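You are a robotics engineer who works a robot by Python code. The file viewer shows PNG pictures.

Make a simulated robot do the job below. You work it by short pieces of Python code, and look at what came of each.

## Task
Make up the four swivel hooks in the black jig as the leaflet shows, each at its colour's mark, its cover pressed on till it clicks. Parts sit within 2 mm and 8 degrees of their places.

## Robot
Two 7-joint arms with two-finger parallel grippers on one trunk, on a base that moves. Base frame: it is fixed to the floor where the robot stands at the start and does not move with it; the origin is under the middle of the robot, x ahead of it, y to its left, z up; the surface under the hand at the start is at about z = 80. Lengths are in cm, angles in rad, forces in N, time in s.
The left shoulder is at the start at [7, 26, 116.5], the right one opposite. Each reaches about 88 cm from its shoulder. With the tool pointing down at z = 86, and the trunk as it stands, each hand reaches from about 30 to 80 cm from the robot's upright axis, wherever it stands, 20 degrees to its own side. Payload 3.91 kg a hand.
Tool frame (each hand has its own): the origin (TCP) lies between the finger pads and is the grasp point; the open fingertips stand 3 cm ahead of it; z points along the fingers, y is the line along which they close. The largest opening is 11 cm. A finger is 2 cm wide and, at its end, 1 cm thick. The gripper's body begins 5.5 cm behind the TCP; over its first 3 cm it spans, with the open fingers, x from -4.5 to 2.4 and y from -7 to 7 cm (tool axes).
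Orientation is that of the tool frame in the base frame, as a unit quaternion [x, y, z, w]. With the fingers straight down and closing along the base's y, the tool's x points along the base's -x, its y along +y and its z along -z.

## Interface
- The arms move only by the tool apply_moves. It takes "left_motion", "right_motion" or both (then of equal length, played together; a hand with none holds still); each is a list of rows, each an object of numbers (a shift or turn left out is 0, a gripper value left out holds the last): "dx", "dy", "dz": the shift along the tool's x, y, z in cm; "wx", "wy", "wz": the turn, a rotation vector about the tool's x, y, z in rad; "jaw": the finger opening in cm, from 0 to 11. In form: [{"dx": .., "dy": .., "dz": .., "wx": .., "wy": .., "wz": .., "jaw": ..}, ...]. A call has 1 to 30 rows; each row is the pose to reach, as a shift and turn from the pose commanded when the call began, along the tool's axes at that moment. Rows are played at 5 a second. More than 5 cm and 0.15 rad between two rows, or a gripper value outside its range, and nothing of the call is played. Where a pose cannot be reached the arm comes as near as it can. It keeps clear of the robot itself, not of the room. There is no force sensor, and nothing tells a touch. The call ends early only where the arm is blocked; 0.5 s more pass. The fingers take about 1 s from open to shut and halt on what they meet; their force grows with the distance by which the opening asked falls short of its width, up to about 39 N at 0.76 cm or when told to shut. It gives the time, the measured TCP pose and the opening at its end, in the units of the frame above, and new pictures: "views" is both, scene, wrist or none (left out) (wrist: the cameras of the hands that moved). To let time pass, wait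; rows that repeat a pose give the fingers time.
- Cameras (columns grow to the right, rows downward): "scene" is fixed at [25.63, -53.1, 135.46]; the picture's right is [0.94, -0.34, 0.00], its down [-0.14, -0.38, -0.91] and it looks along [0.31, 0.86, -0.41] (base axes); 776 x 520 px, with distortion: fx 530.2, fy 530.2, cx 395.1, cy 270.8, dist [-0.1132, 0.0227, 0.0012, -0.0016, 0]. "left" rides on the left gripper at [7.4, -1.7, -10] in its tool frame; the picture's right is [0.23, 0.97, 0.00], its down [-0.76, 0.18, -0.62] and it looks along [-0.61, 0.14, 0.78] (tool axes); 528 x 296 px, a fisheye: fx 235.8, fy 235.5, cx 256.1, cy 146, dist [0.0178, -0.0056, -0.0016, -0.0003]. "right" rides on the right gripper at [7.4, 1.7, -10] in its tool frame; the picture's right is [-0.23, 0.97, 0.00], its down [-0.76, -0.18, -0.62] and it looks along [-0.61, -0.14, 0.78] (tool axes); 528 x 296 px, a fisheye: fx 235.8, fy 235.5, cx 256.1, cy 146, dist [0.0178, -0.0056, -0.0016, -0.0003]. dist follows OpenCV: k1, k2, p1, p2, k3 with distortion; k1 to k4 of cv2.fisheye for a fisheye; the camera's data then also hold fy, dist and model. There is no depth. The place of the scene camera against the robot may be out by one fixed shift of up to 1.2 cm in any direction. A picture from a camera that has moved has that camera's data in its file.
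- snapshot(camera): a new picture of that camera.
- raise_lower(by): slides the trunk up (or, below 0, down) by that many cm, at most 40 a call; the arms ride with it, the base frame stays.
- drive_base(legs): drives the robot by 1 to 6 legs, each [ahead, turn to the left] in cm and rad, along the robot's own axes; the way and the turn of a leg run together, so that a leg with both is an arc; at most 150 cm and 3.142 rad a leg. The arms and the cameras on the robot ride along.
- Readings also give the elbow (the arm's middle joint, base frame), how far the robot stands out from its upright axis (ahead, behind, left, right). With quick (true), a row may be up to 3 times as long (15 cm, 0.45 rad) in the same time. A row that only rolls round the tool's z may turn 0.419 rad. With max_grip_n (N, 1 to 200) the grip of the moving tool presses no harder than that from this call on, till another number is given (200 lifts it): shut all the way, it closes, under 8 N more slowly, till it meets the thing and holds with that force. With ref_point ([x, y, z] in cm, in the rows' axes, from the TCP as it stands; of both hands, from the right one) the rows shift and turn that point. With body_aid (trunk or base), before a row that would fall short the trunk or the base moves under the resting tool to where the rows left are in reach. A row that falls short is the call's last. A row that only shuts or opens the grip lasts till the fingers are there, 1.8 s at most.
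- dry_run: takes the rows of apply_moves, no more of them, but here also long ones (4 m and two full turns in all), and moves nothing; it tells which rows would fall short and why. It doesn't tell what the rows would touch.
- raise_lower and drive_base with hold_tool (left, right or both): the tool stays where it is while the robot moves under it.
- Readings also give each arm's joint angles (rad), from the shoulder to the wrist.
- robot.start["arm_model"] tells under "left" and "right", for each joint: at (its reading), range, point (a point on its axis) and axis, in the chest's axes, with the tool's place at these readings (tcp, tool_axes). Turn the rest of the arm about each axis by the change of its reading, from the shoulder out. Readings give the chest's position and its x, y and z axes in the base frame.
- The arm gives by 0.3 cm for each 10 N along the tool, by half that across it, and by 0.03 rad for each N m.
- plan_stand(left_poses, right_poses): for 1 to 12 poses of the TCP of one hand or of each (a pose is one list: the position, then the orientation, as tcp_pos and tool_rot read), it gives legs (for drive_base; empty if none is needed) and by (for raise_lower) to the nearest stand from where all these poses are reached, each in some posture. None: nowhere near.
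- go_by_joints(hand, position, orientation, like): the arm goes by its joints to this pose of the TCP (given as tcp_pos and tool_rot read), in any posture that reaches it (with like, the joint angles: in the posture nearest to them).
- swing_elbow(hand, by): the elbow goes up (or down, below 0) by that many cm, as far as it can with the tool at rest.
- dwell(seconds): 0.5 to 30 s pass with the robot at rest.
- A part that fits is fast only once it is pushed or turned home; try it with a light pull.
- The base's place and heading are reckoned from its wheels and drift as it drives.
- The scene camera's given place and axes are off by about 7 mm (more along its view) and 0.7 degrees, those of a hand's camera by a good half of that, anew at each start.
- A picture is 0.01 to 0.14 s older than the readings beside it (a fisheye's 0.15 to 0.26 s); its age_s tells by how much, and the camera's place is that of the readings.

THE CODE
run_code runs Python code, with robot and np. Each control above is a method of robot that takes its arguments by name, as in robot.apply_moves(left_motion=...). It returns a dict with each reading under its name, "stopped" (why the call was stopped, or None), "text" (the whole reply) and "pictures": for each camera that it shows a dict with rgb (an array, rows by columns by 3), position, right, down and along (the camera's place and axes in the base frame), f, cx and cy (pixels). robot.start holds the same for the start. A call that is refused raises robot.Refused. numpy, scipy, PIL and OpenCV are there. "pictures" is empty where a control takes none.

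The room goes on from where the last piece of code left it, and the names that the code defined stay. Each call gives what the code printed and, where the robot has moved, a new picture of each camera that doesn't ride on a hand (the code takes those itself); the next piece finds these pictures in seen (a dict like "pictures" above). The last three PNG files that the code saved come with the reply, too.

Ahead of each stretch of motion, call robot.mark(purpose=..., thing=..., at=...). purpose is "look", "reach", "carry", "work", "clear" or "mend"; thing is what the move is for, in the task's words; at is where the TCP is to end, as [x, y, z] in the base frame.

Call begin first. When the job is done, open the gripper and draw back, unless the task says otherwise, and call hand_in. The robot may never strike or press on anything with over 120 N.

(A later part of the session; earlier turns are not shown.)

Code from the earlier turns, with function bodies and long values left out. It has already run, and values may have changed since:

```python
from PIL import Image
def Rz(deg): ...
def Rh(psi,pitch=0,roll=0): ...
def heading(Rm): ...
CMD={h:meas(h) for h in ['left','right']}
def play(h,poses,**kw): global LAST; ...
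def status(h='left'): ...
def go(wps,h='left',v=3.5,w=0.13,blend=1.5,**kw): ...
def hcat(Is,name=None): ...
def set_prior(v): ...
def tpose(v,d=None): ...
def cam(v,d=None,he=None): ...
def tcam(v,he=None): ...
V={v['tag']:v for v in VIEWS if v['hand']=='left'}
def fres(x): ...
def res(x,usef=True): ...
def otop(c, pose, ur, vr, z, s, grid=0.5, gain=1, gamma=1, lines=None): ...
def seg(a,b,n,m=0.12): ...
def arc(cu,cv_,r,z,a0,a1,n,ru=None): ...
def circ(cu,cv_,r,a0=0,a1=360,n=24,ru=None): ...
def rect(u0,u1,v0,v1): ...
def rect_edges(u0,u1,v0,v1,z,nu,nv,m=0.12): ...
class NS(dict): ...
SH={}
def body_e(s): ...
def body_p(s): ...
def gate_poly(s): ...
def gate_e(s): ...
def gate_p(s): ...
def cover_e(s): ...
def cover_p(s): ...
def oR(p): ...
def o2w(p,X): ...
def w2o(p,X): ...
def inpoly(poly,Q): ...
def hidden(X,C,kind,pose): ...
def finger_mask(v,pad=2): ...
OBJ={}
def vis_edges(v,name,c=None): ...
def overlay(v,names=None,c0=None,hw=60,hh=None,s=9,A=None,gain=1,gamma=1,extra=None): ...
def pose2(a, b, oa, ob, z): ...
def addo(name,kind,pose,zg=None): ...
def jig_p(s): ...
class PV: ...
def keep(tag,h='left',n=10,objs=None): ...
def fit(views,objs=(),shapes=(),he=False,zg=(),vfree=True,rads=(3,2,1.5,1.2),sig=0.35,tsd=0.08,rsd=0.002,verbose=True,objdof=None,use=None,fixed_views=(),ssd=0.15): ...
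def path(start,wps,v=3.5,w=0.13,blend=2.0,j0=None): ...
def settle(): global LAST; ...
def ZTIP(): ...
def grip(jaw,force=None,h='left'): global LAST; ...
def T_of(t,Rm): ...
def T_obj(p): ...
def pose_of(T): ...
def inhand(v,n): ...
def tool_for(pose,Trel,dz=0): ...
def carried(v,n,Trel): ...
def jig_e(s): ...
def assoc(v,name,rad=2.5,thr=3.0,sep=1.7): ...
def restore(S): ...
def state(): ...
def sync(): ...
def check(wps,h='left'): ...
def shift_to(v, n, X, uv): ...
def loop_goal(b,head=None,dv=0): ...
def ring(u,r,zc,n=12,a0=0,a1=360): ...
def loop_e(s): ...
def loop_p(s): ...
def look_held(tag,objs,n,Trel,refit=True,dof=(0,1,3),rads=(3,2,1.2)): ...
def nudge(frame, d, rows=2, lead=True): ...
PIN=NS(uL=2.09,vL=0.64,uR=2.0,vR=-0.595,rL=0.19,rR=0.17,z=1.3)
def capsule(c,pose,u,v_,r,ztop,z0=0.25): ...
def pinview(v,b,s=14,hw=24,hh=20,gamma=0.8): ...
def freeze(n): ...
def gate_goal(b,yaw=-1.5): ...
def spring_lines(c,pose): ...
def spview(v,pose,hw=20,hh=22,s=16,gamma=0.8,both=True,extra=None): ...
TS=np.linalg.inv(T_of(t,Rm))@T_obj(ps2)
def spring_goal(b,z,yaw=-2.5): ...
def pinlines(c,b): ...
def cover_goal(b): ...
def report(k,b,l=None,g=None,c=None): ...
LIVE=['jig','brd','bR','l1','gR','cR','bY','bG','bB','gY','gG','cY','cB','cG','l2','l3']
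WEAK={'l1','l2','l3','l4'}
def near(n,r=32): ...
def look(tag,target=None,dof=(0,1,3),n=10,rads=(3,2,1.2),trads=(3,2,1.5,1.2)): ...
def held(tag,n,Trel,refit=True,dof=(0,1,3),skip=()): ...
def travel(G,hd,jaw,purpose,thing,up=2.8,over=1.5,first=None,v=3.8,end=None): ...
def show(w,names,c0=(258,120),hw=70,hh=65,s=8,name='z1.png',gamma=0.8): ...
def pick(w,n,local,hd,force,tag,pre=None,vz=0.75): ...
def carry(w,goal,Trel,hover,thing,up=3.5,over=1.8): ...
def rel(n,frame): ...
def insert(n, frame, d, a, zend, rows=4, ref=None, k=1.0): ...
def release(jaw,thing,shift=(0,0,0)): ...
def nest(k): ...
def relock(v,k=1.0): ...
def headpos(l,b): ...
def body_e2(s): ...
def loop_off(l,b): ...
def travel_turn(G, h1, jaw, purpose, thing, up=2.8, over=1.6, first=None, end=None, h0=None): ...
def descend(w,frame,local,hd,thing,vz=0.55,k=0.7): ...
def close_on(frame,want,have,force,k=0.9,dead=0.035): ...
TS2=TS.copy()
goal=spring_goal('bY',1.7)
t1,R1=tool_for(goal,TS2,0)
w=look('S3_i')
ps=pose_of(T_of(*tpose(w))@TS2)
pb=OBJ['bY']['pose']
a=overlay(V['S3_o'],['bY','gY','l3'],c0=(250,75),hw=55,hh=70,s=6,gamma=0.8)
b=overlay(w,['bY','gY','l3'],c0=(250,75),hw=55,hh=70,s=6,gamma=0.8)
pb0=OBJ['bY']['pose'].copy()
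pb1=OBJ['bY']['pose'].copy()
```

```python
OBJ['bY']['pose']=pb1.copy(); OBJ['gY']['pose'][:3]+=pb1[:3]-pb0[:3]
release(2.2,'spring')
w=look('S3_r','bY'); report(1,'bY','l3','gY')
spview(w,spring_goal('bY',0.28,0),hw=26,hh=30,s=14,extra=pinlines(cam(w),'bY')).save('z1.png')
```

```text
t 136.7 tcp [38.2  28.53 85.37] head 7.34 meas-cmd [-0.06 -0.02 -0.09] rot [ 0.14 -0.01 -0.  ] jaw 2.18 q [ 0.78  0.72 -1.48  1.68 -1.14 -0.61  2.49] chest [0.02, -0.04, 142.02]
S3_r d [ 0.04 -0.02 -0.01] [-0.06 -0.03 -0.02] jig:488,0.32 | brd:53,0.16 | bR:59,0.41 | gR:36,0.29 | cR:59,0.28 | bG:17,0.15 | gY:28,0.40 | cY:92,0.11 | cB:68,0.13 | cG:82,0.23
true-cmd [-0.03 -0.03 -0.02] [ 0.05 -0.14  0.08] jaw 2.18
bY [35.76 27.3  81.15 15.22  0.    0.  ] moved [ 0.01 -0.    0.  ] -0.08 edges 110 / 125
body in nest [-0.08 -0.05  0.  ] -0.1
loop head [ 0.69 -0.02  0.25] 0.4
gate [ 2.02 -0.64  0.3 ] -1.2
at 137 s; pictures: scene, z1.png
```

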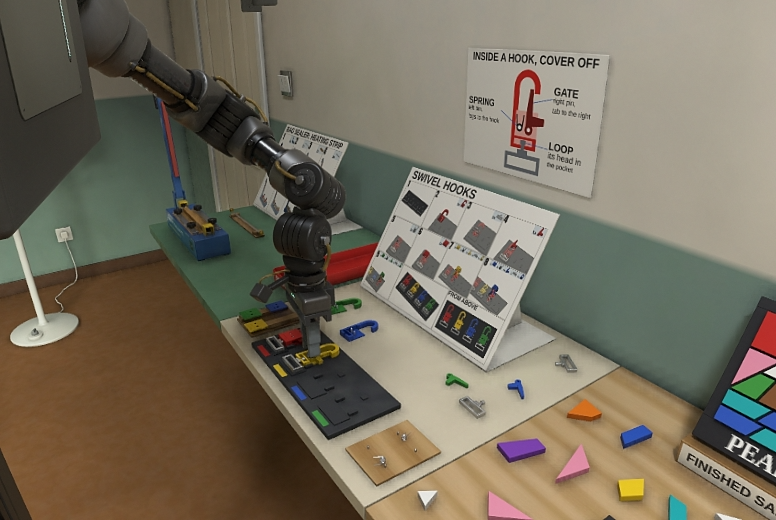

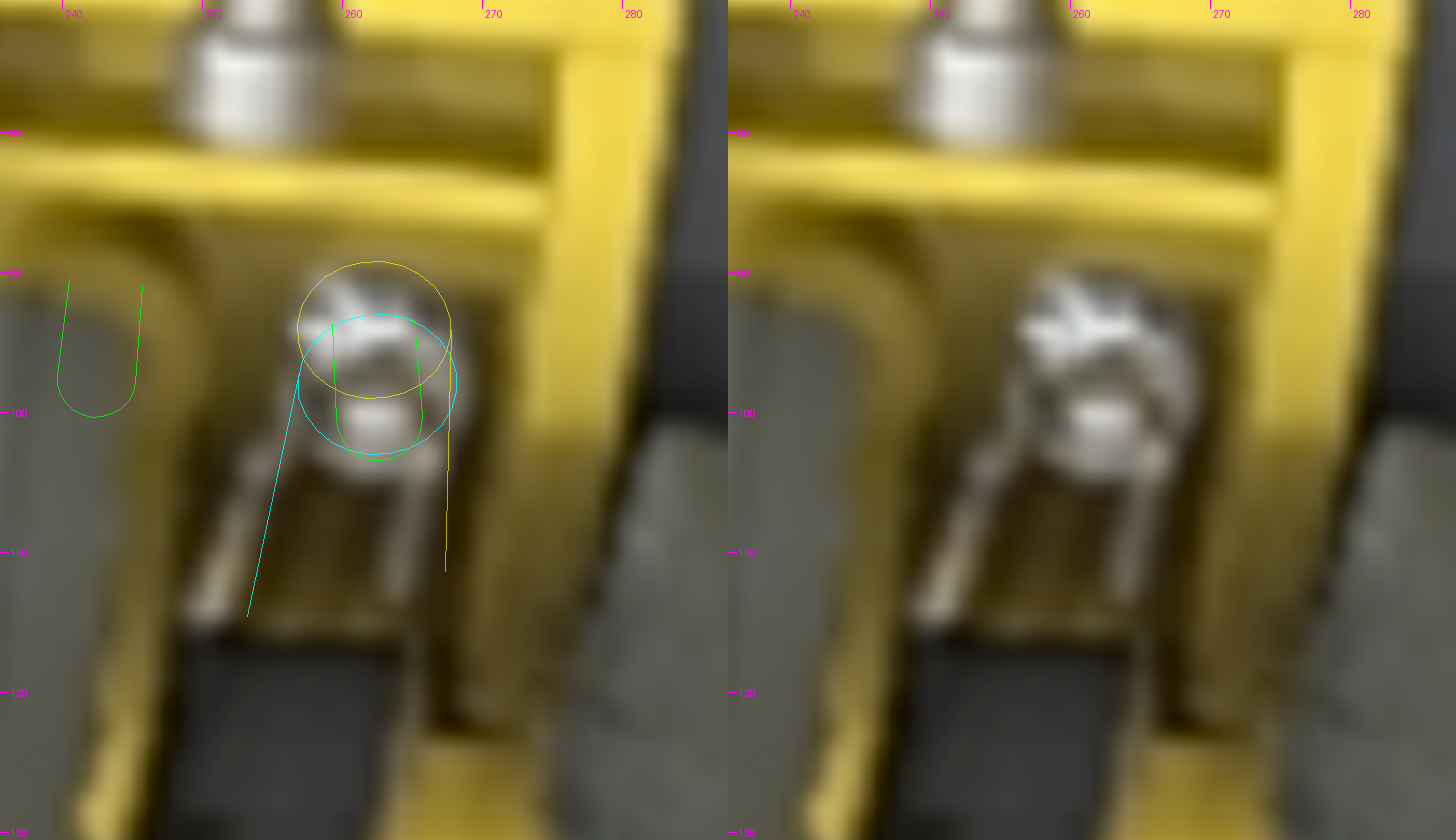

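```python
print(list(V.keys()))
ims=[robot.snapshot(camera='scene')['pictures']['scene']['rgb'].astype(float) for i in range(12)]
av=np.mean(ims,0)
import cv2
sub=av[60:185,490:560]
big=cv2.resize(sub,None,fx=9,fy=9,interpolation=cv2.INTER_LANCZOS4)
Image.fromarray(np.clip(big,0,255).astype(np.uint8)).save('z1.png')
print(SH['body'].__dict__ if hasattr(SH['body'],'__dict__') else SH['body']); print(SH['gate'].__dict__ if hasattr(SH['gate'],'__dict__') else SH['gate']); print(PIN)
```

```text
['start', 'in1', 'in2', 'in3', 'bodyR_h1', 'bodyR_h2', 'bodyR_g', 'bodyR_c', 'bodyR_p1', 'bodyR_p2', 'bodyR_r', 'l1_h', 'l1_c', 'l1_p1', 'l1_p2', 'l1_p3', 'l1_r', 'gR_h', 'gR_g', 'gR_c', 'gR_p1', 'gR_p2', 's1_h', 's1_g', 's1_c', 's1_p1', 's1_p2', 's1_r', 'cR_h', 'cR_g', 'cR_c', 'cR_p1', 'cR_p2', 'cR_p3', 'cR_p4', 'R_done', 'bY_h', 'bY_c', 'bY_p1', 'bY_p2', 'bY_p3', 'bY_p4', 'bY_r', 'l3_h', 'l3_c', 'l3_p1', 'l3_p2', 'l3_p3', 'gY_h', 'gY_g', 'gY_c', 'gY_i', 'gY_r', 'S3_h', 'S3_g', 'S3_c', 'S3_o', 'S3_i', 'S3_r']
{}
{}
{'uL': 2.1, 'vL': 0.645, 'uR': 2.0, 'vR': -0.6, 'rL': 0.19, 'rR': 0.17, 'z': 1.39}
at 137 s; pictures: z1.png
```

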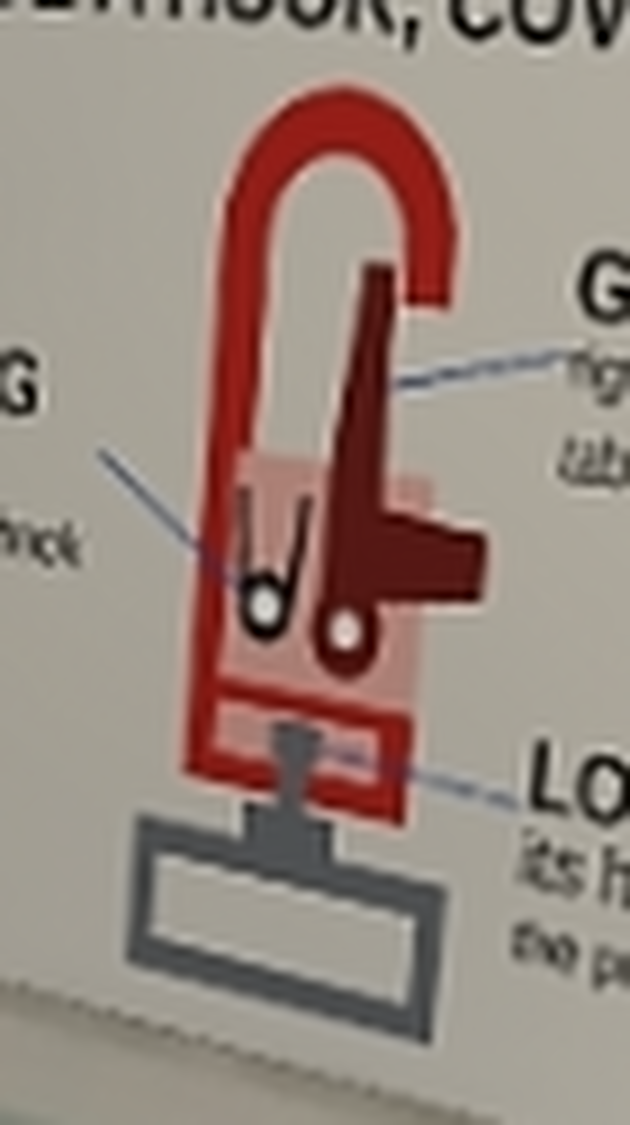

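```python
print(dict(SH['body'])); print(dict(SH['gate']))
pb=OBJ['bY']['pose']
ps=spring_goal('bY',0.28,-8.5); ps[:3]=o2w(pb,[PIN.uL+0.07,PIN.vL,0.28])
a=spview(w,ps,hw=20,hh=22,s=16,gamma=0.7)
b=spview(V['s1_r'],spring_goal('bR',0.28,0),hw=20,hh=22,s=16,gamma=0.7)
im=Image.new('RGB',(a.width,a.height*2)); im.paste(a,(0,0)); im.paste(b,(0,a.height)); im.save('z1.png')
Image.fromarray(w['rgb']).crop((190,10,340,190)).resize((900,1080),Image.LANCZOS).save('z2.png')
```

```text
{'W': np.float64(1.6836067542737645), 'H': np.float64(1.077875343250548), 'Hf': np.float64(0.27326101789027835), 'tw': np.float64(0.32219239617794515), 'p1': np.float64(0.9730062283846377), 'p2': np.float64(1.1713441450849), 'wl': np.float64(1.263075089721461), 'wr': np.float64(1.2632959473927623), 'sl': np.float64(0.2939134686062356), 'Lb': np.float64(3.7814324884161454), 'si': np.float64(1.0278635116630708), 'uc': np.float64(6.044088935074846), 'ru': np.float64(1.7083086193981663), 'ri': np.float64(1.0364981372383655), 'ut': np.float64(5.616273877831432), 'Hh': np.float64(1.0497791924558078)}
{'H': np.float64(0.7328133613083659), 'ro': np.float64(0.5199325973678651), 'rh': np.float64(0.23118307417713455), 'L': np.float64(3.9755553046605687), 'wt': np.float64(0.2239208097784843), 'l1': np.float64(0.49011436994895435), 'r1': np.float64(0.3457412971313453), 'ta': np.float64(0.3675584472779546), 'tb': np.float64(0.6309528474763266), 'tc': np.float64(1.2970427328940382), 'td': np.float64(1.398596051041958), 'tv': np.float64(1.8744435348517199)}
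at 137 s; pictures: z1.png, z2.png
```

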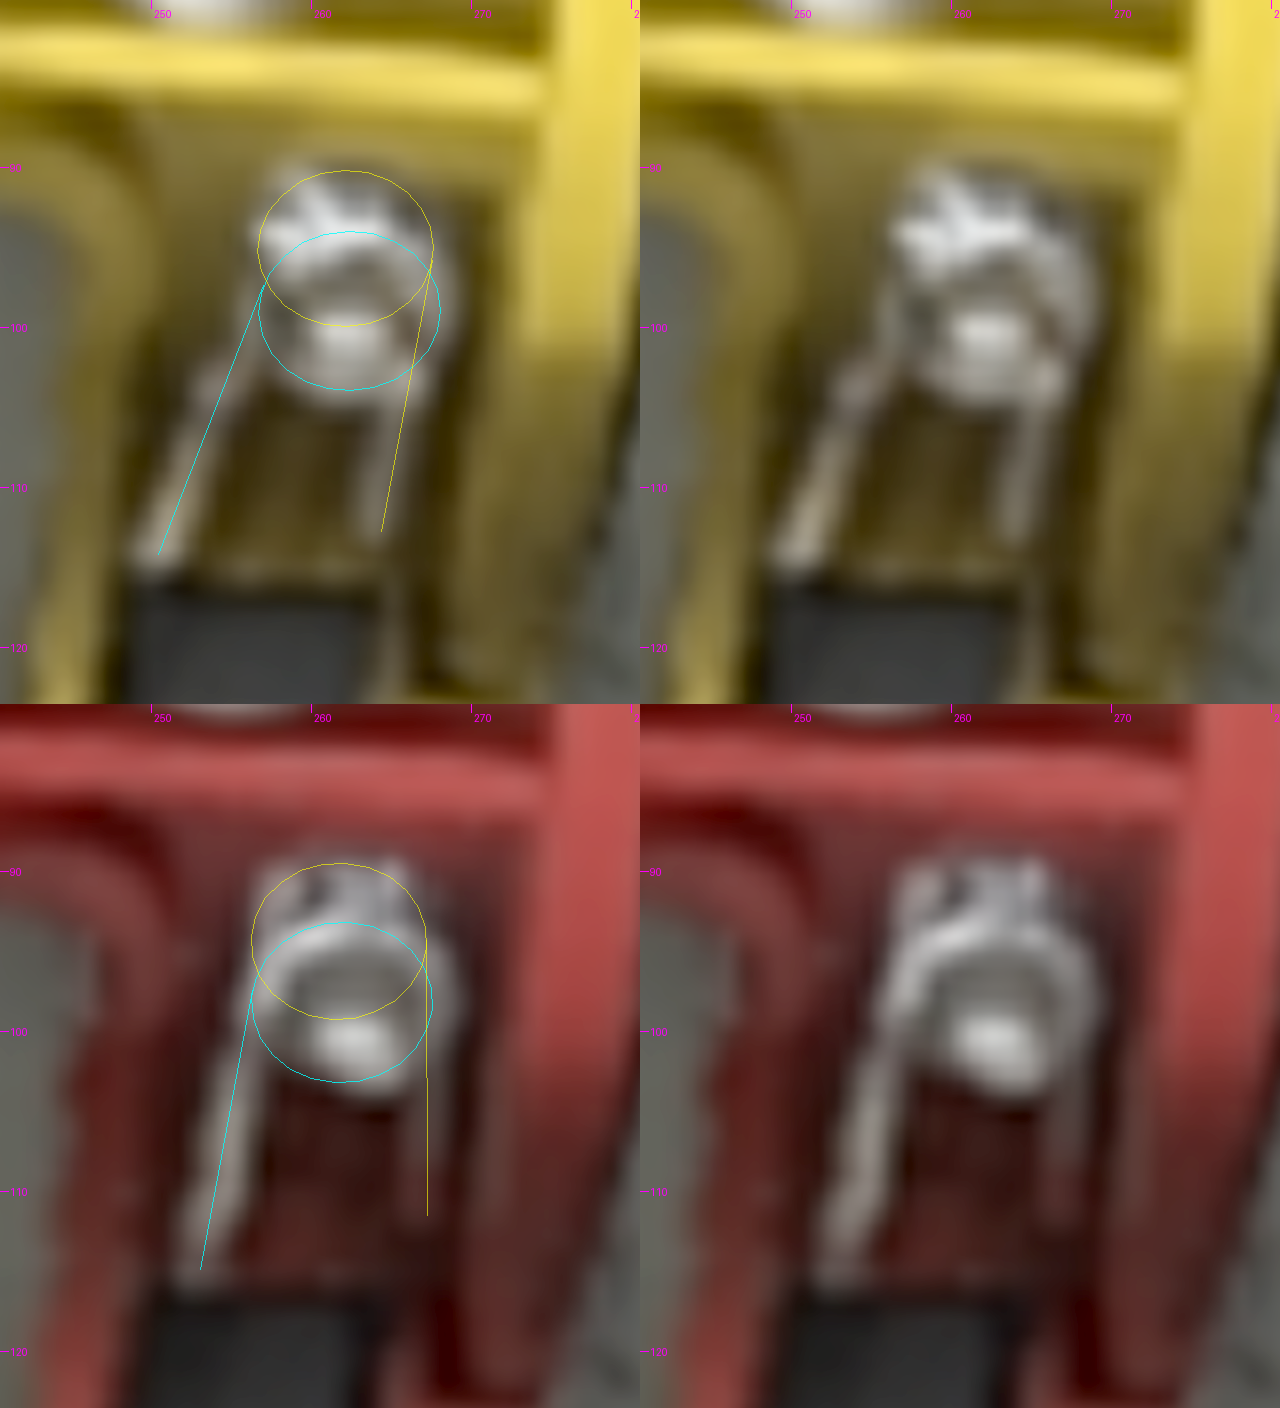

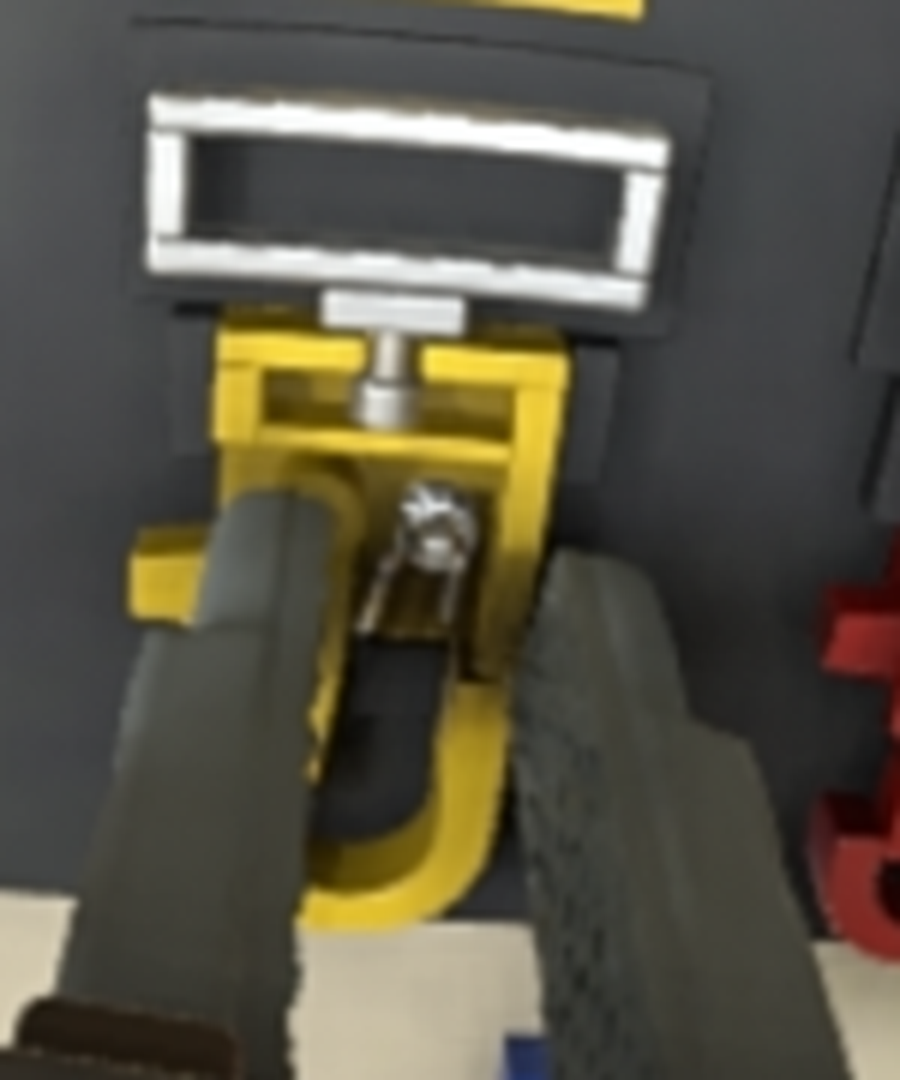

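```python
print(dict(SH['jig'])); pb=OBJ['bY']['pose']
w=look('S3_r2','gY'); pg=OBJ['gY']['pose']; report(1,'bY','l3','gY')
relock(w)
hd=pg[3]-90
G=o2w(pg,[0.93,-2.27,1.25+ZTIP()-0.3]); print(G,hd, w2o(pb,G))
c0,Rc0=CMD['left']
wps=[(c0+[0,0,1.0],Rc0,None,1.0),((c0+G)/2+[0,0,1.4],(heading(Rc0)+hd)/2,1.5,3),(G+[0,0,0.9],hd+4,None,3),(G,hd,None,0.9)]
print(check(wps))
```

```text
{'T': np.float64(0.9431346513903991), 'u0': np.float64(-4.664501480191656), 'u1': np.float64(8.41795378685961), 'v0': np.float64(4.033844464658064), 'v1': np.float64(-26.849393535637237), 'pit': np.float64(7.602099944431575), 'ri': np.float64(1.7753531565641045), 'ro': np.float64(2.2642701727947285), 'ra': np.float64(-0.029412757903594107), 'rb': np.float64(1.5100885877395418), 'rH': np.float64(0.600657372982693), 'sa': np.float64(3.8088373734870387), 'sb': np.float64(4.800622861936327), 'sw': np.float64(0.48741678647689934), 'sH': np.float64(0.3039736290504331), 'pa': np.float64(-0.10633451480526482), 'pb': np.float64(-2.8581024044065053), 'pw': np.float64(2.7720692292402824), 'pH': np.float64(0.2728449679499641), 'sv': np.float64(0.40371427524914844), 'ma': np.float64(-4.3237307695386225), 'mb': np.float64(-3.339555030866241), 'mw': np.float64(1.9922545178194317)}
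S3_r2 d [ 0.04 -0.02 -0.01] [-0.06 -0.02 -0.02] jig:484,0.31 | brd:52,0.16 | bR:58,0.39 | gR:37,0.31 | cR:59,0.27 | bY:111,0.22 | bG:17,0.14 | cY:92,0.11 | cB:68,0.12 | cG:81,0.23
true-cmd [-0.03 -0.03 -0.02] [ 0.05 -0.13  0.08] jaw 2.18
gY [37.86 27.21 81.45 14.44  0.    0.  ] moved [-0.02 -0.01  0.  ] 0.44 edges 26 / 29
body in nest [-0.08 -0.05  0.  ] -0.1
loop head [ 0.69 -0.02  0.25] 0.4
gate [ 2.   -0.65  0.3 ] -0.8
[39.33 25.24 85.27] -75.55527562858529 [ 2.9  -2.93  4.12]
True
at 137 s; pictures: scene
```

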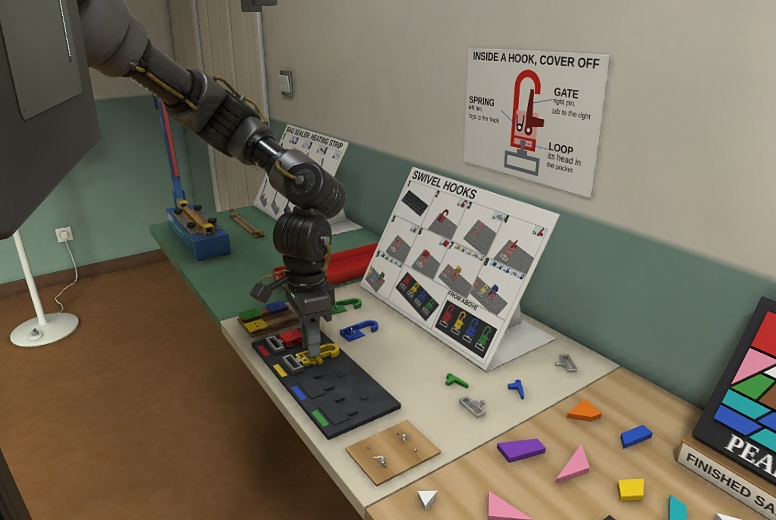

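```python
G=G+[0,0,0.1]
wps=[(c0+[0,0,1.0],Rc0,None,1.0),((c0+G)/2+[0,0,1.4],(heading(Rc0)+hd)/2,1.5,3),(G+[0,0,0.9],hd+4,None,3),(G,hd,None,0.9)]
robot.mark(purpose='mend',thing='yellow gate (its tab, to turn the spring square)',at=(G-[0,0,0.62]).tolist())
go(wps,w=0.143,max_grip_n=200); settle()
w=look('fx_h','gY'); report(1,'bY','l3','gY'); pg=OBJ['gY']['pose']; pb=OBJ['bY']['pose']
print('tcp in gate',w2o(pg,tpose(w)[0]),'tips',w2o(pb,tpose(w)[0])[2]-ZTIP(),heading(tpose(w)[1])-pg[3])
show(w,['gY','bY'],c0=(262,75),hw=75,hh=65,s=7)
ps=spring_goal('bY',0.28,-9); ps[:3]=o2w(pb,[PIN.uL+0.07,PIN.vL,0.28])
spview(w,ps,hw=28,hh=20,s=12,gamma=0.7).save('z2.png')
```

```text
t 140.5 tcp [39.26 25.15 85.49] head -75.78 meas-cmd [-0.07 -0.09  0.12] rot [ 0.07  0.09 -0.22] jaw 1.45 q [ 0.93  0.63 -1.7   1.66 -1.07 -0.55  1.17] chest [0.08, 0.02, 141.87]
fx_h d [-0.02  0.   -0.1 ] [ 0.07 -0.09 -0.  ] jig:180,0.33 | bY:165,0.26 | bB:167,0.22
true-cmd [-0.09 -0.08  0.01] [ 0.13  0.01 -0.13] jaw 1.45
gY [37.86 27.23 81.45 13.75  0.    0.  ] moved [0.01 0.02 0.  ] -0.69 edges 75 / 87
body in nest [-0.08 -0.05  0.  ] -0.1
loop head [ 0.69 -0.02  0.25] 0.4
gate [ 2.01 -0.63  0.3 ] -1.5
tcp in gate [ 0.84 -2.33  3.94] tips 1.355939612960075 -89.43560528674233
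at 141 s; pictures: scene, z1.png, z2.png
```

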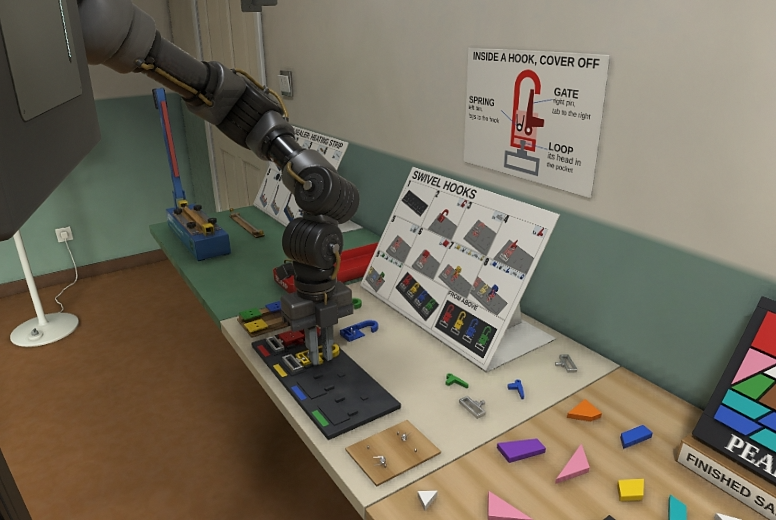

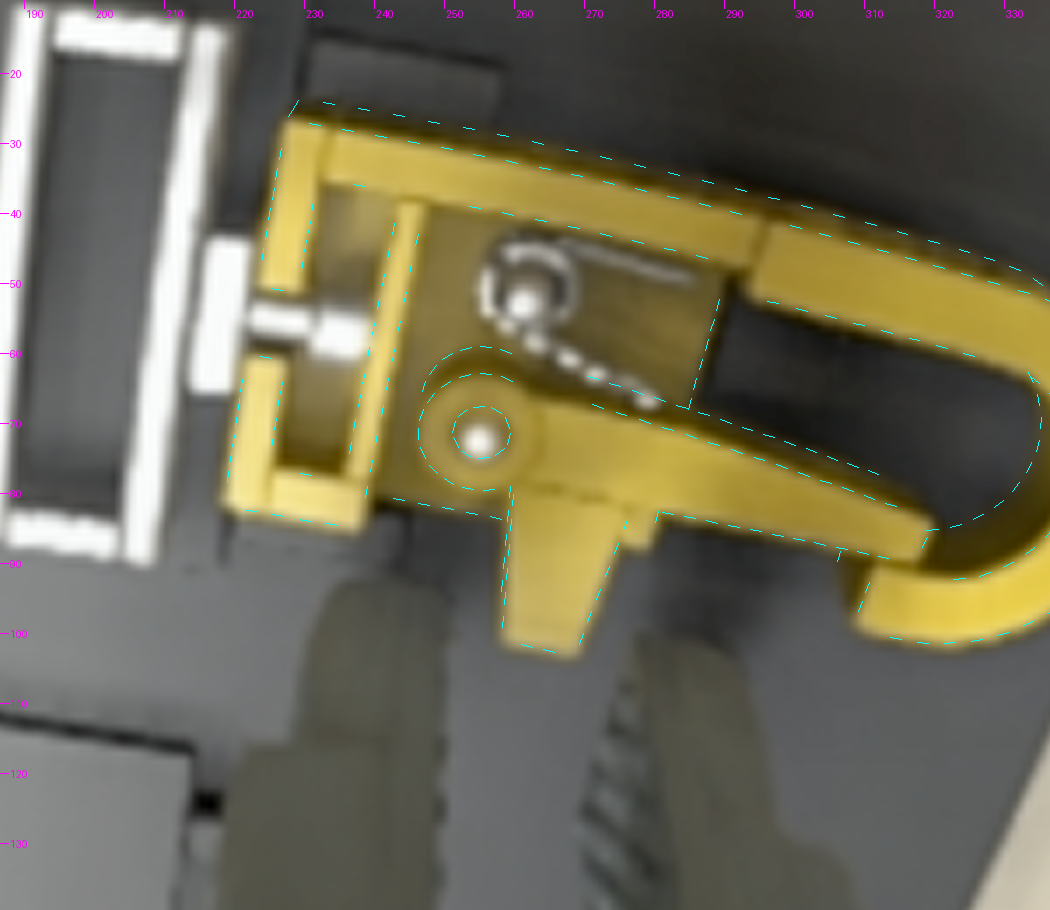

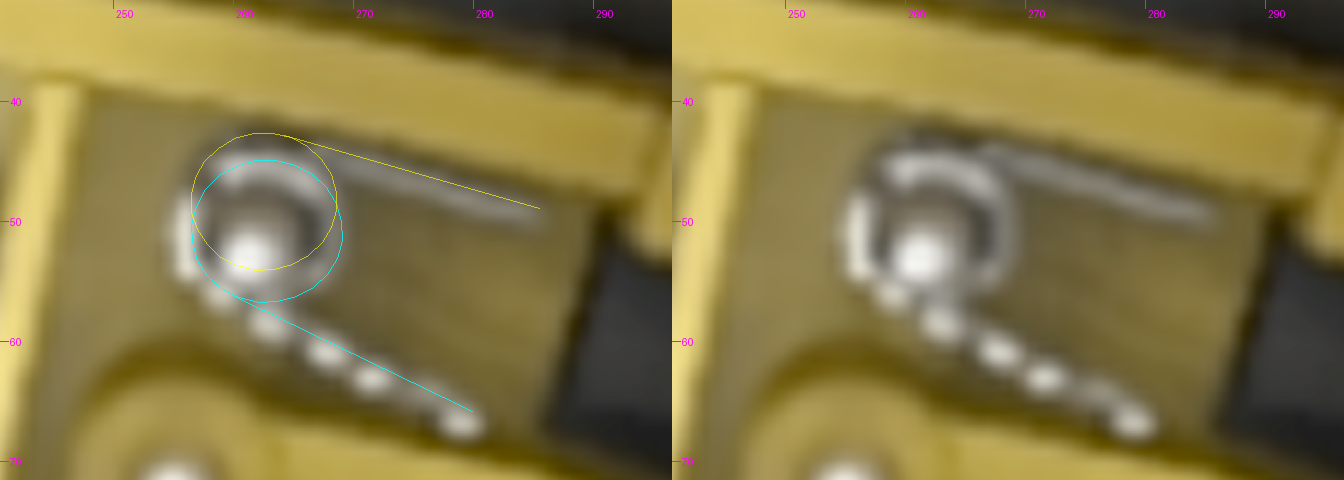

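```python
have=w2o(pg,tpose(w)[0])
nudge(pg,[(0.97-have[0])*0.8,(-2.25-have[1])*0.8,-0.62],rows=3); settle()
w=look('fx_g','gY'); pg=OBJ['gY']['pose']; pb=OBJ['bY']['pose']
print('tcp in gate',w2o(pg,tpose(w)[0]),'tips',w2o(pb,tpose(w)[0])[2]-ZTIP(),heading(tpose(w)[1])-pg[3])
show(w,['gY','bY'],c0=(262,85),hw=65,hh=55,s=8)
```

```text
t 141.9 tcp [39.32 25.37 84.88] head -75.71 meas-cmd [-0.09  0.04  0.13] rot [ 0.07  0.09 -0.15] jaw 1.45 q [ 0.92  0.63 -1.7   1.64 -1.05 -0.55  1.15] chest [0.09, 0.01, 141.87]
fx_g d [ 0.05 -0.   -0.07] [ 0.07 -0.11 -0.  ] jig:202,0.32 | bY:165,0.26 | bB:166,0.25
true-cmd [-0.04  0.01  0.04] [ 0.16  0.02 -0.12] jaw 1.45
gY [37.86 27.23 81.45 13.7   0.    0.  ] moved [0. 0. 0.] -0.05 edges 85 / 87
tcp in gate [ 1.02 -2.2   3.34] tips 0.7633683569151697 -89.38105973497943
at 142 s; pictures: scene, z1.png
```

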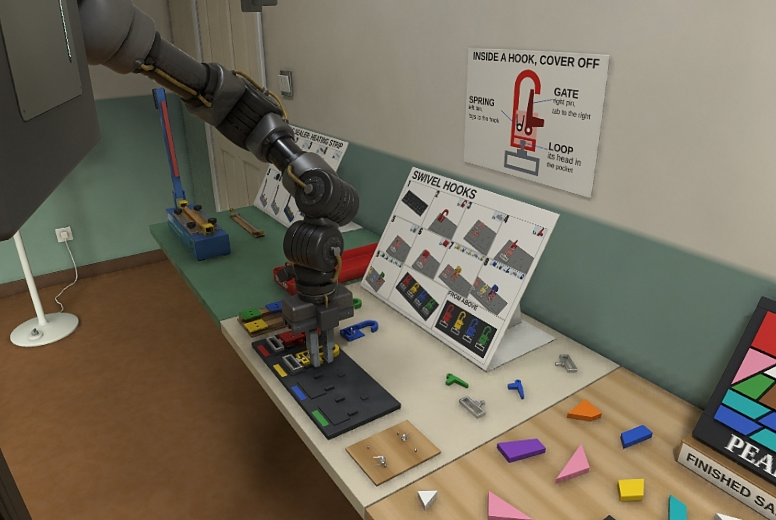

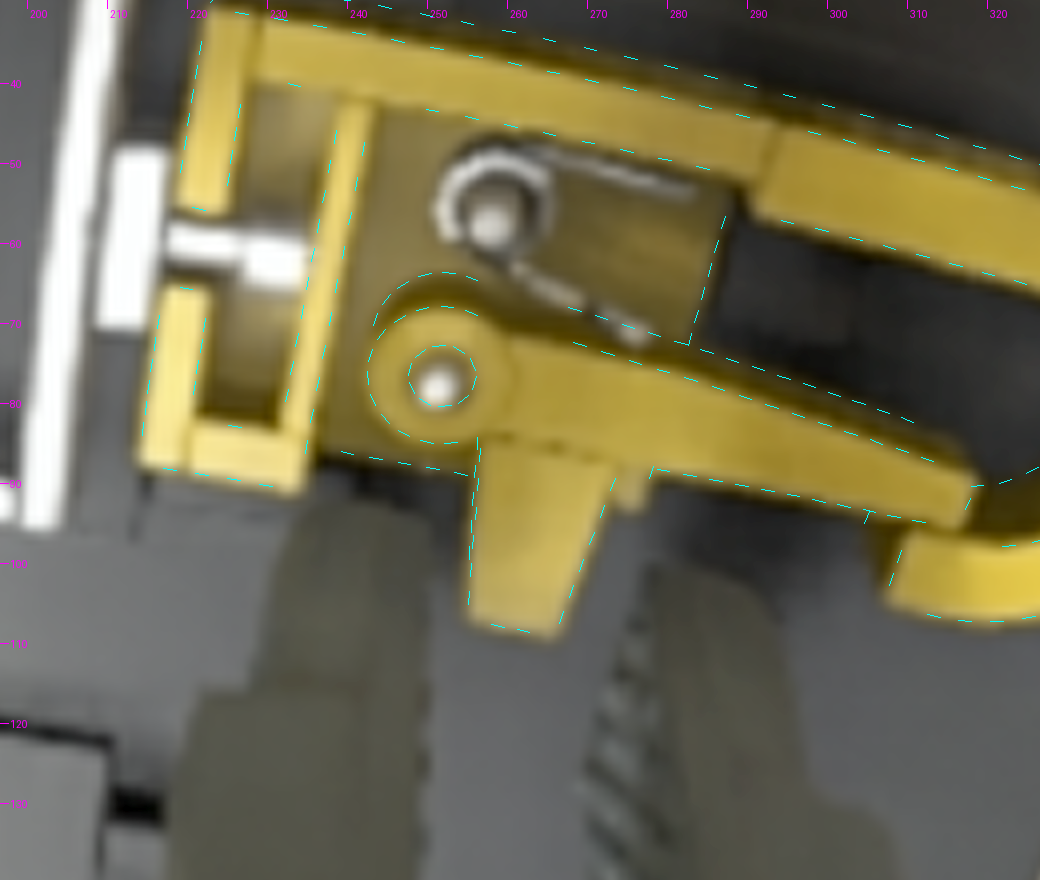

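```python
def swing(piv,ang,slack,dirn,rows=5):
    c0,Rc0=CMD['left']; ps=[]
    for i in range(1,rows+1):
        f=i/rows; Q=Rz(ang*max(0,(f-0.2)/0.8)); s=slack*min(1,f/0.3)
        ps.append((piv+Q@(c0+Rz(dirn)@[s,0,0]-piv),Q@Rc0,None))
    robot.mark(purpose='mend',thing='yellow gate (swung to turn the spring square)',at=ps[-1][0].tolist())
    play('left',ps); status(); settle()
piv=o2w(pb,[PIN.uR,PIN.vR,0.3])
swing(piv,15,0.32,pg[3])
OBJ['gY']['pose'][3]+=13.5
w=look('fx_1','gY',trads=(6,4,3,2,1.2)); pg=OBJ['gY']['pose']; pb=OBJ['bY']['pose']; report(1,'bY','l3','gY')
print('tcp in gate',w2o(pg,tpose(w)[0]),'tips',w2o(pb,tpose(w)[0])[2]-ZTIP(),heading(tpose(w)[1])-pg[3])
show(w,['gY','bY'],c0=(262,85),hw=65,hh=55,s=8)
spview(w,spring_goal('bY',0.28,0),hw=28,hh=20,s=12,gamma=0.7).save('z2.png')
```

```text
t 143.9 tcp [40.04 25.95 84.67] head -60.93 meas-cmd [-0.09 -0.   -0.08] rot [-0.12  0.47 -0.37] jaw 1.5 q [ 0.89  0.63 -1.64  1.6  -1.08 -0.54  1.36] chest [-0.04, -0.09, 141.96]
fx_1 d [ 0.02 -0.1   0.01] [ 0.09 -0.14  0.03] jig:222,0.36 | bR:20,0.46 | bY:135,0.54 | bB:171,0.23
true-cmd [-0.1  -0.16 -0.02] [-0.06  0.28 -0.31] jaw 1.5
gY [37.97 27.27 81.45 20.05  0.    0.  ] moved [ 0.11 -0.02  0.  ] -7.16 edges 74 / 82
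body in nest [-0.08 -0.05  0.  ] -0.1
loop head [ 0.69 -0.02  0.25] 0.4
gate [ 2.12 -0.62  0.3 ] 4.8
tcp in gate [ 1.44 -2.1   3.28] tips 0.704724291835181 -80.90906312475909
at 144 s; pictures: scene, z1.png, z2.png
```

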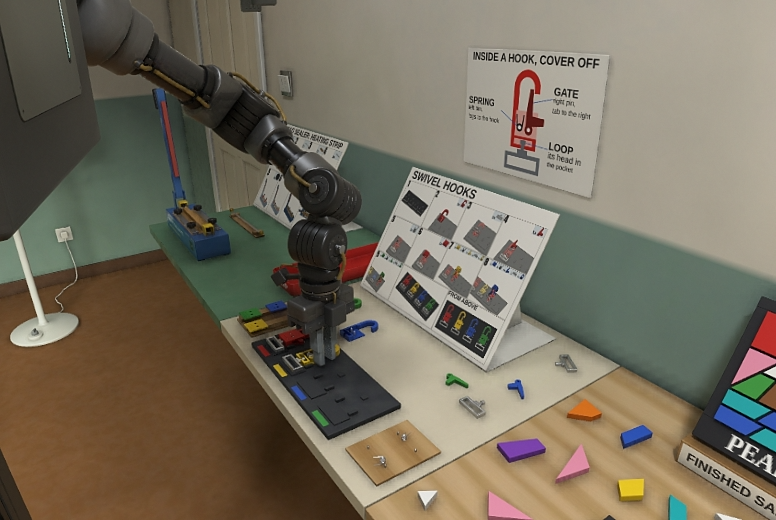

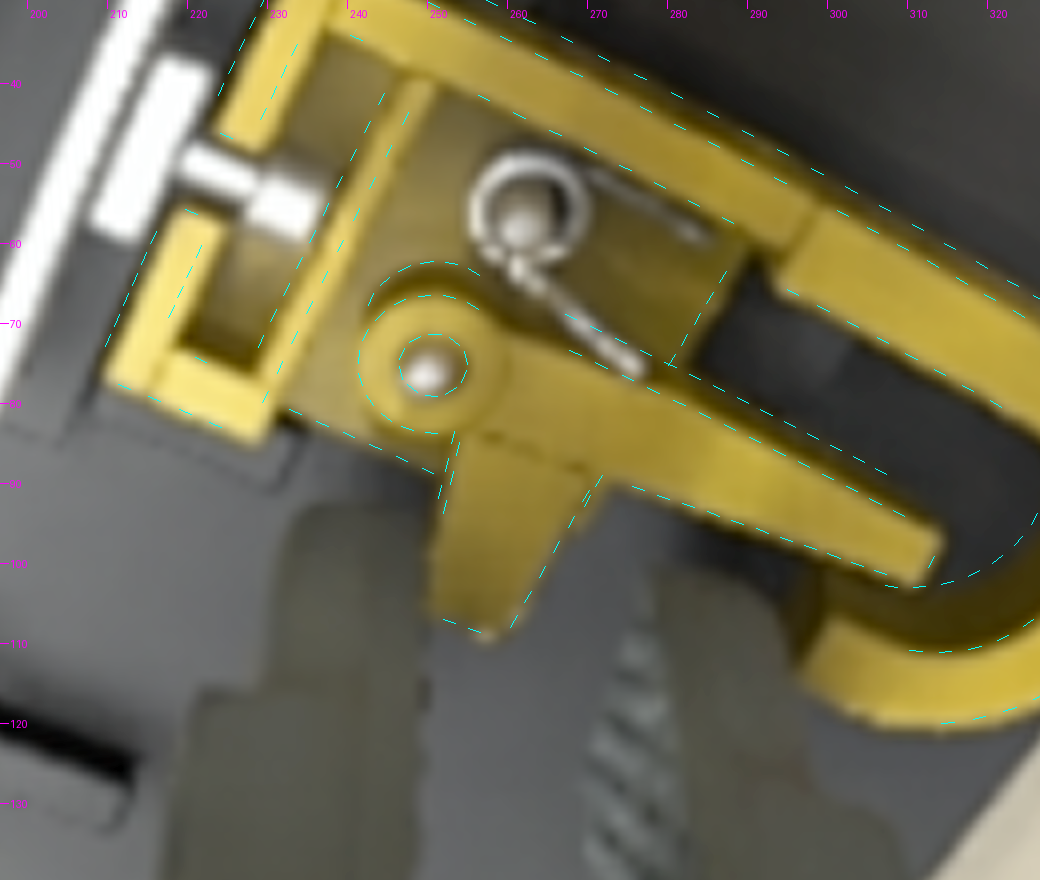

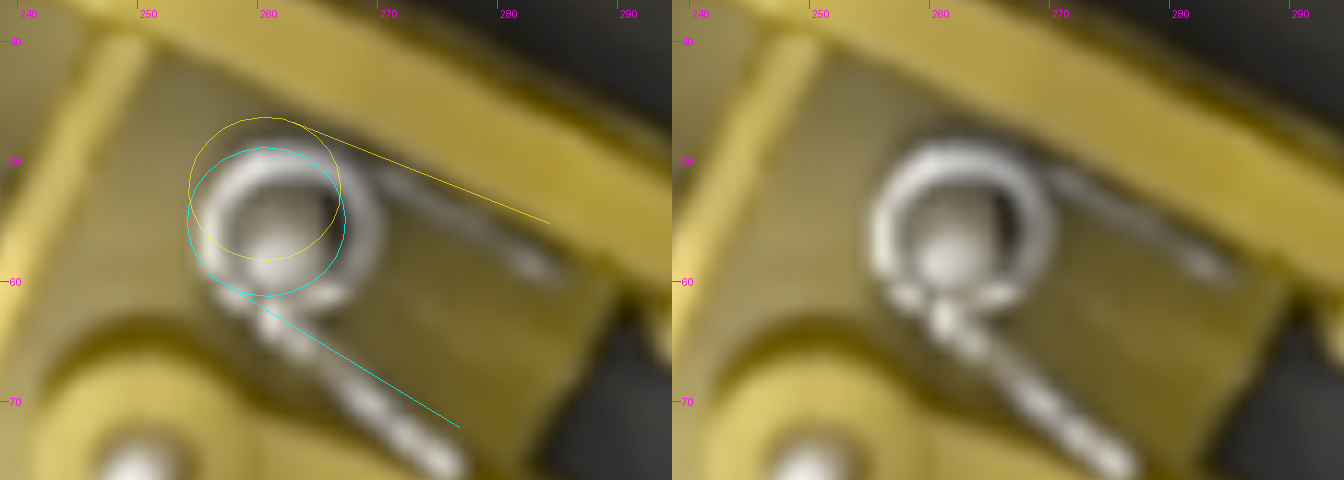

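```python
def look2(tag,b,g,gr=(5,3,2,1.2)):
    objs=[x for x in LIVE if near(x) and x not in (b,g) and x not in WEAK]
    w=keep(tag,objs=objs,n=10); w['occ']=[x for x in LIVE if near(x) and x not in objs]
    fit([w],rads=(3,2,1.2),tsd=0.12)
    for n,r in ((b,(3,2,1.5,1.2)),(g,gr)):
        freeze(n); w['occ']=[x for x in w['occ'] if x!=n]; w['objs'].append(n)
        fit([w],objs=[n],objdof={n:[0,1,3]},rads=r,vfree=False,use=[n],verbose=0)
        a=assoc(w,n,1.0); print(n,'edges',0 if a is None else len(a),'/',len(vis_edges(w,n)[0]))
    return w
w=look2('fx_1b','bY','gY'); report(1,'bY','l3','gY'); pb=OBJ['bY']['pose']; pg=OBJ['gY']['pose']
piv=o2w(pb,[PIN.uR,PIN.vR,0.3])
swing(piv,8.5,0.0,pg[3],rows=4)
OBJ['gY']['pose'][3]+=8
w=look2('fx_2','bY','gY'); report(1,'bY','l3','gY'); pb=OBJ['bY']['pose']; pg=OBJ['gY']['pose']
print('tcp in gate',w2o(pg,tpose(w)[0]),'tips',w2o(pb,tpose(w)[0])[2]-ZTIP(),heading(tpose(w)[1])-pg[3])
show(w,['gY','bY'],c0=(262,85),hw=65,hh=55,s=8)
spview(w,spring_goal('bY',0.28,0),hw=28,hh=20,s=12,gamma=0.7).save('z2.png')
```

```text
fx_1b d [ 0.03 -0.1   0.02] [ 0.08 -0.09  0.06] jig:226,0.36 | bR:20,0.54 | bB:171,0.23
bY edges 127 / 128
gY edges 73 / 75
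body in nest [ 0.01 -0.06  0.  ] -0.0
loop head [ 0.6  -0.01  0.25] 0.3
gate [ 2.04 -0.61  0.3 ] 4.9
t 145.5 tcp [40.05 25.93 84.8 ] head -52.21 meas-cmd [-0.25 -0.36  0.05] rot [-0.06  0.41 -0.15] jaw 1.54 q [ 0.87  0.64 -1.6   1.6  -1.09 -0.55  1.49] chest [-0.04, -0.12, 141.96]
fx_2 d [ 0.01  0.02 -0.06] [ 0.08 -0.07  0.04] jig:255,0.34 | bR:41,0.38 | gR:19,0.25 | bG:9,0.30 | bB:170,0.17
bY edges 119 / 150
gY edges 62 / 66
body in nest [ 0.01 -0.06  0.  ] -0.2
loop head [ 0.6  -0.01  0.25] 0.5
gate [ 2.04 -0.61  0.3 ] 5.4
tcp in gate [ 1.5  -1.97  3.32] tips 0.7436653708124839 -72.58829970678096
at 146 s; pictures: scene, z1.png, z2.png
```

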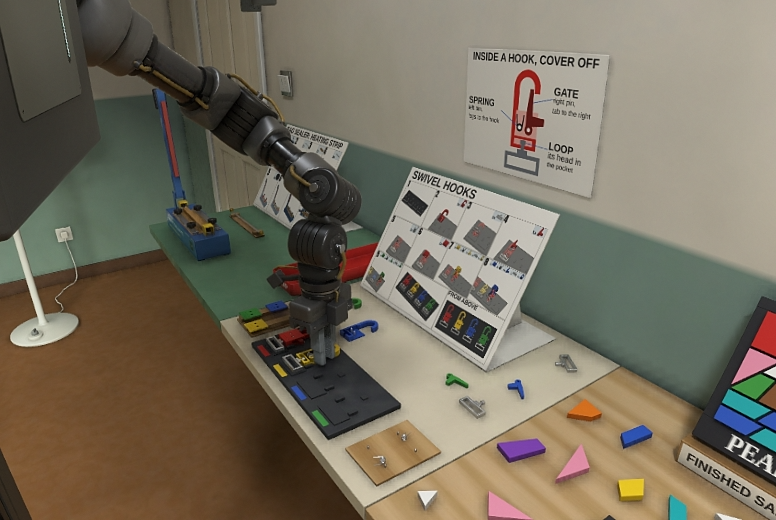

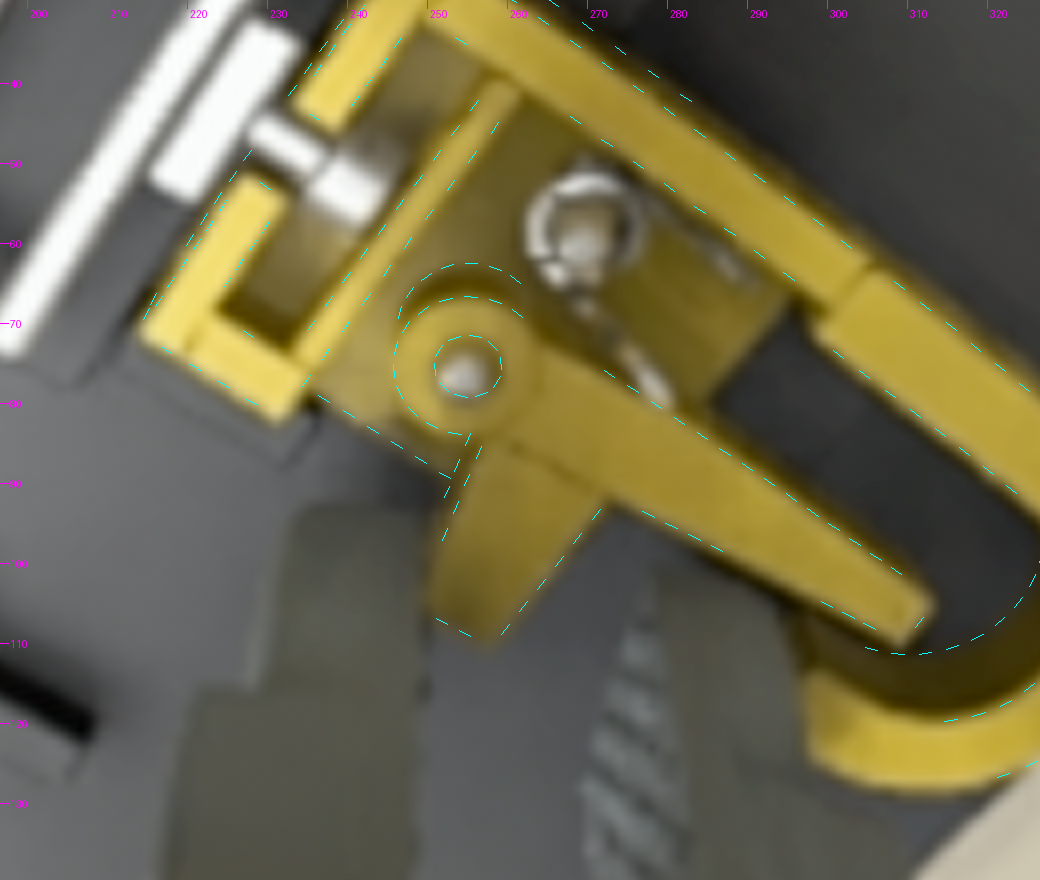

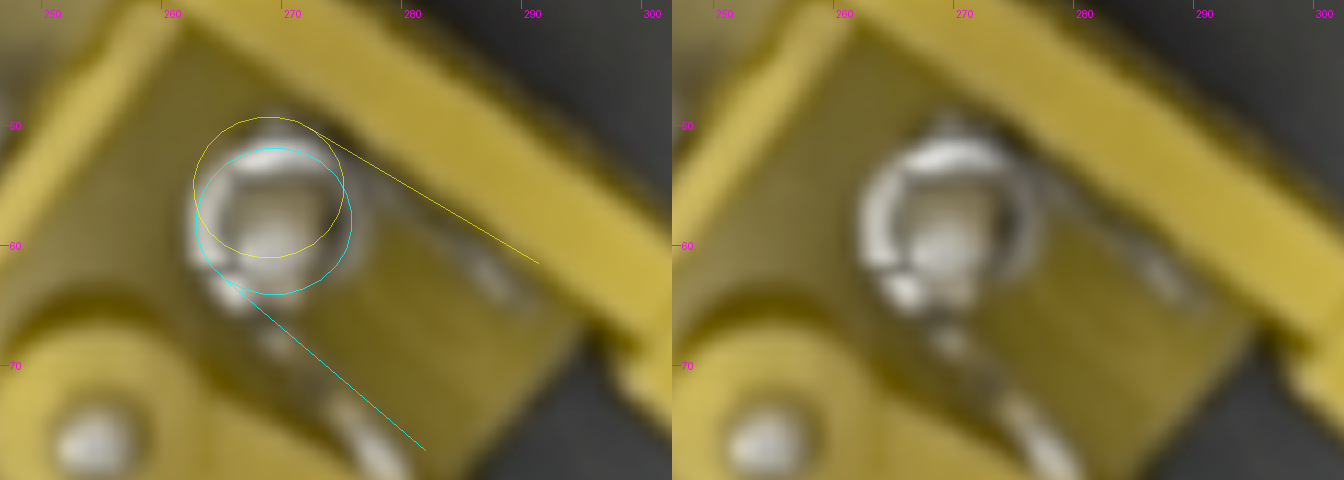

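```python
c0,Rc0=CMD['left']
G=o2w(pg,[0.95,-2.17,0]); G[2]=pb[2]+0.70+ZTIP(); hd=pg[3]-87
print(c0,G,heading(Rc0),hd)
robot.mark(purpose='mend',thing='yellow gate (grip its tab)',at=G.tolist())
h0=heading(Rc0)
play('left',[(c0+(G-c0)*f,Rh(h0+(hd-h0)*f),None) for f in (0.3,0.65,0.9,1.0)]); status(); settle()
w=look2('fx_3','bY','gY'); report(1,'bY','l3','gY'); pb=OBJ['bY']['pose']; pg=OBJ['gY']['pose']
have=w2o(pg,tpose(w)[0]); print('tcp in gate',have,'tips',w2o(pb,tpose(w)[0])[2]-ZTIP(),heading(tpose(w)[1])-pg[3], 'true-cmd',tpose(w)[0]-CMD['left'][0])
show(w,['gY','bY','jig'],c0=(262,85),hw=65,hh=55,s=8,gamma=0.55)
```

```text
[40.3  26.29 84.75] [39.62 25.57 84.73] -52.0552756285853 -66.52134202845296
t 147.1 tcp [39.49 25.68 84.83] head -66.49 meas-cmd [-0.13  0.11  0.1 ] rot [0.06 0.1  0.03] jaw 1.49 q [ 0.9   0.63 -1.68  1.62 -1.06 -0.55  1.28] chest [-0.03, -0.08, 142.0]
fx_3 d [-0.02 -0.06 -0.11] [ 0.07 -0.1  -0.01] jig:214,0.31 | bR:8,0.48 | bB:170,0.25
bY edges 166 / 171
gY edges 61 / 73
body in nest [ 0.   -0.05  0.  ] -0.1
loop head [ 0.61 -0.02  0.25] 0.3
gate [ 2.02 -0.61  0.3 ] 4.3
tcp in gate [ 0.91 -2.16  3.3 ] tips 0.7178468769339941 -85.99808242733025 true-cmd [-0.1  -0.03  0.02]
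at 148 s; pictures: scene, z1.png
```

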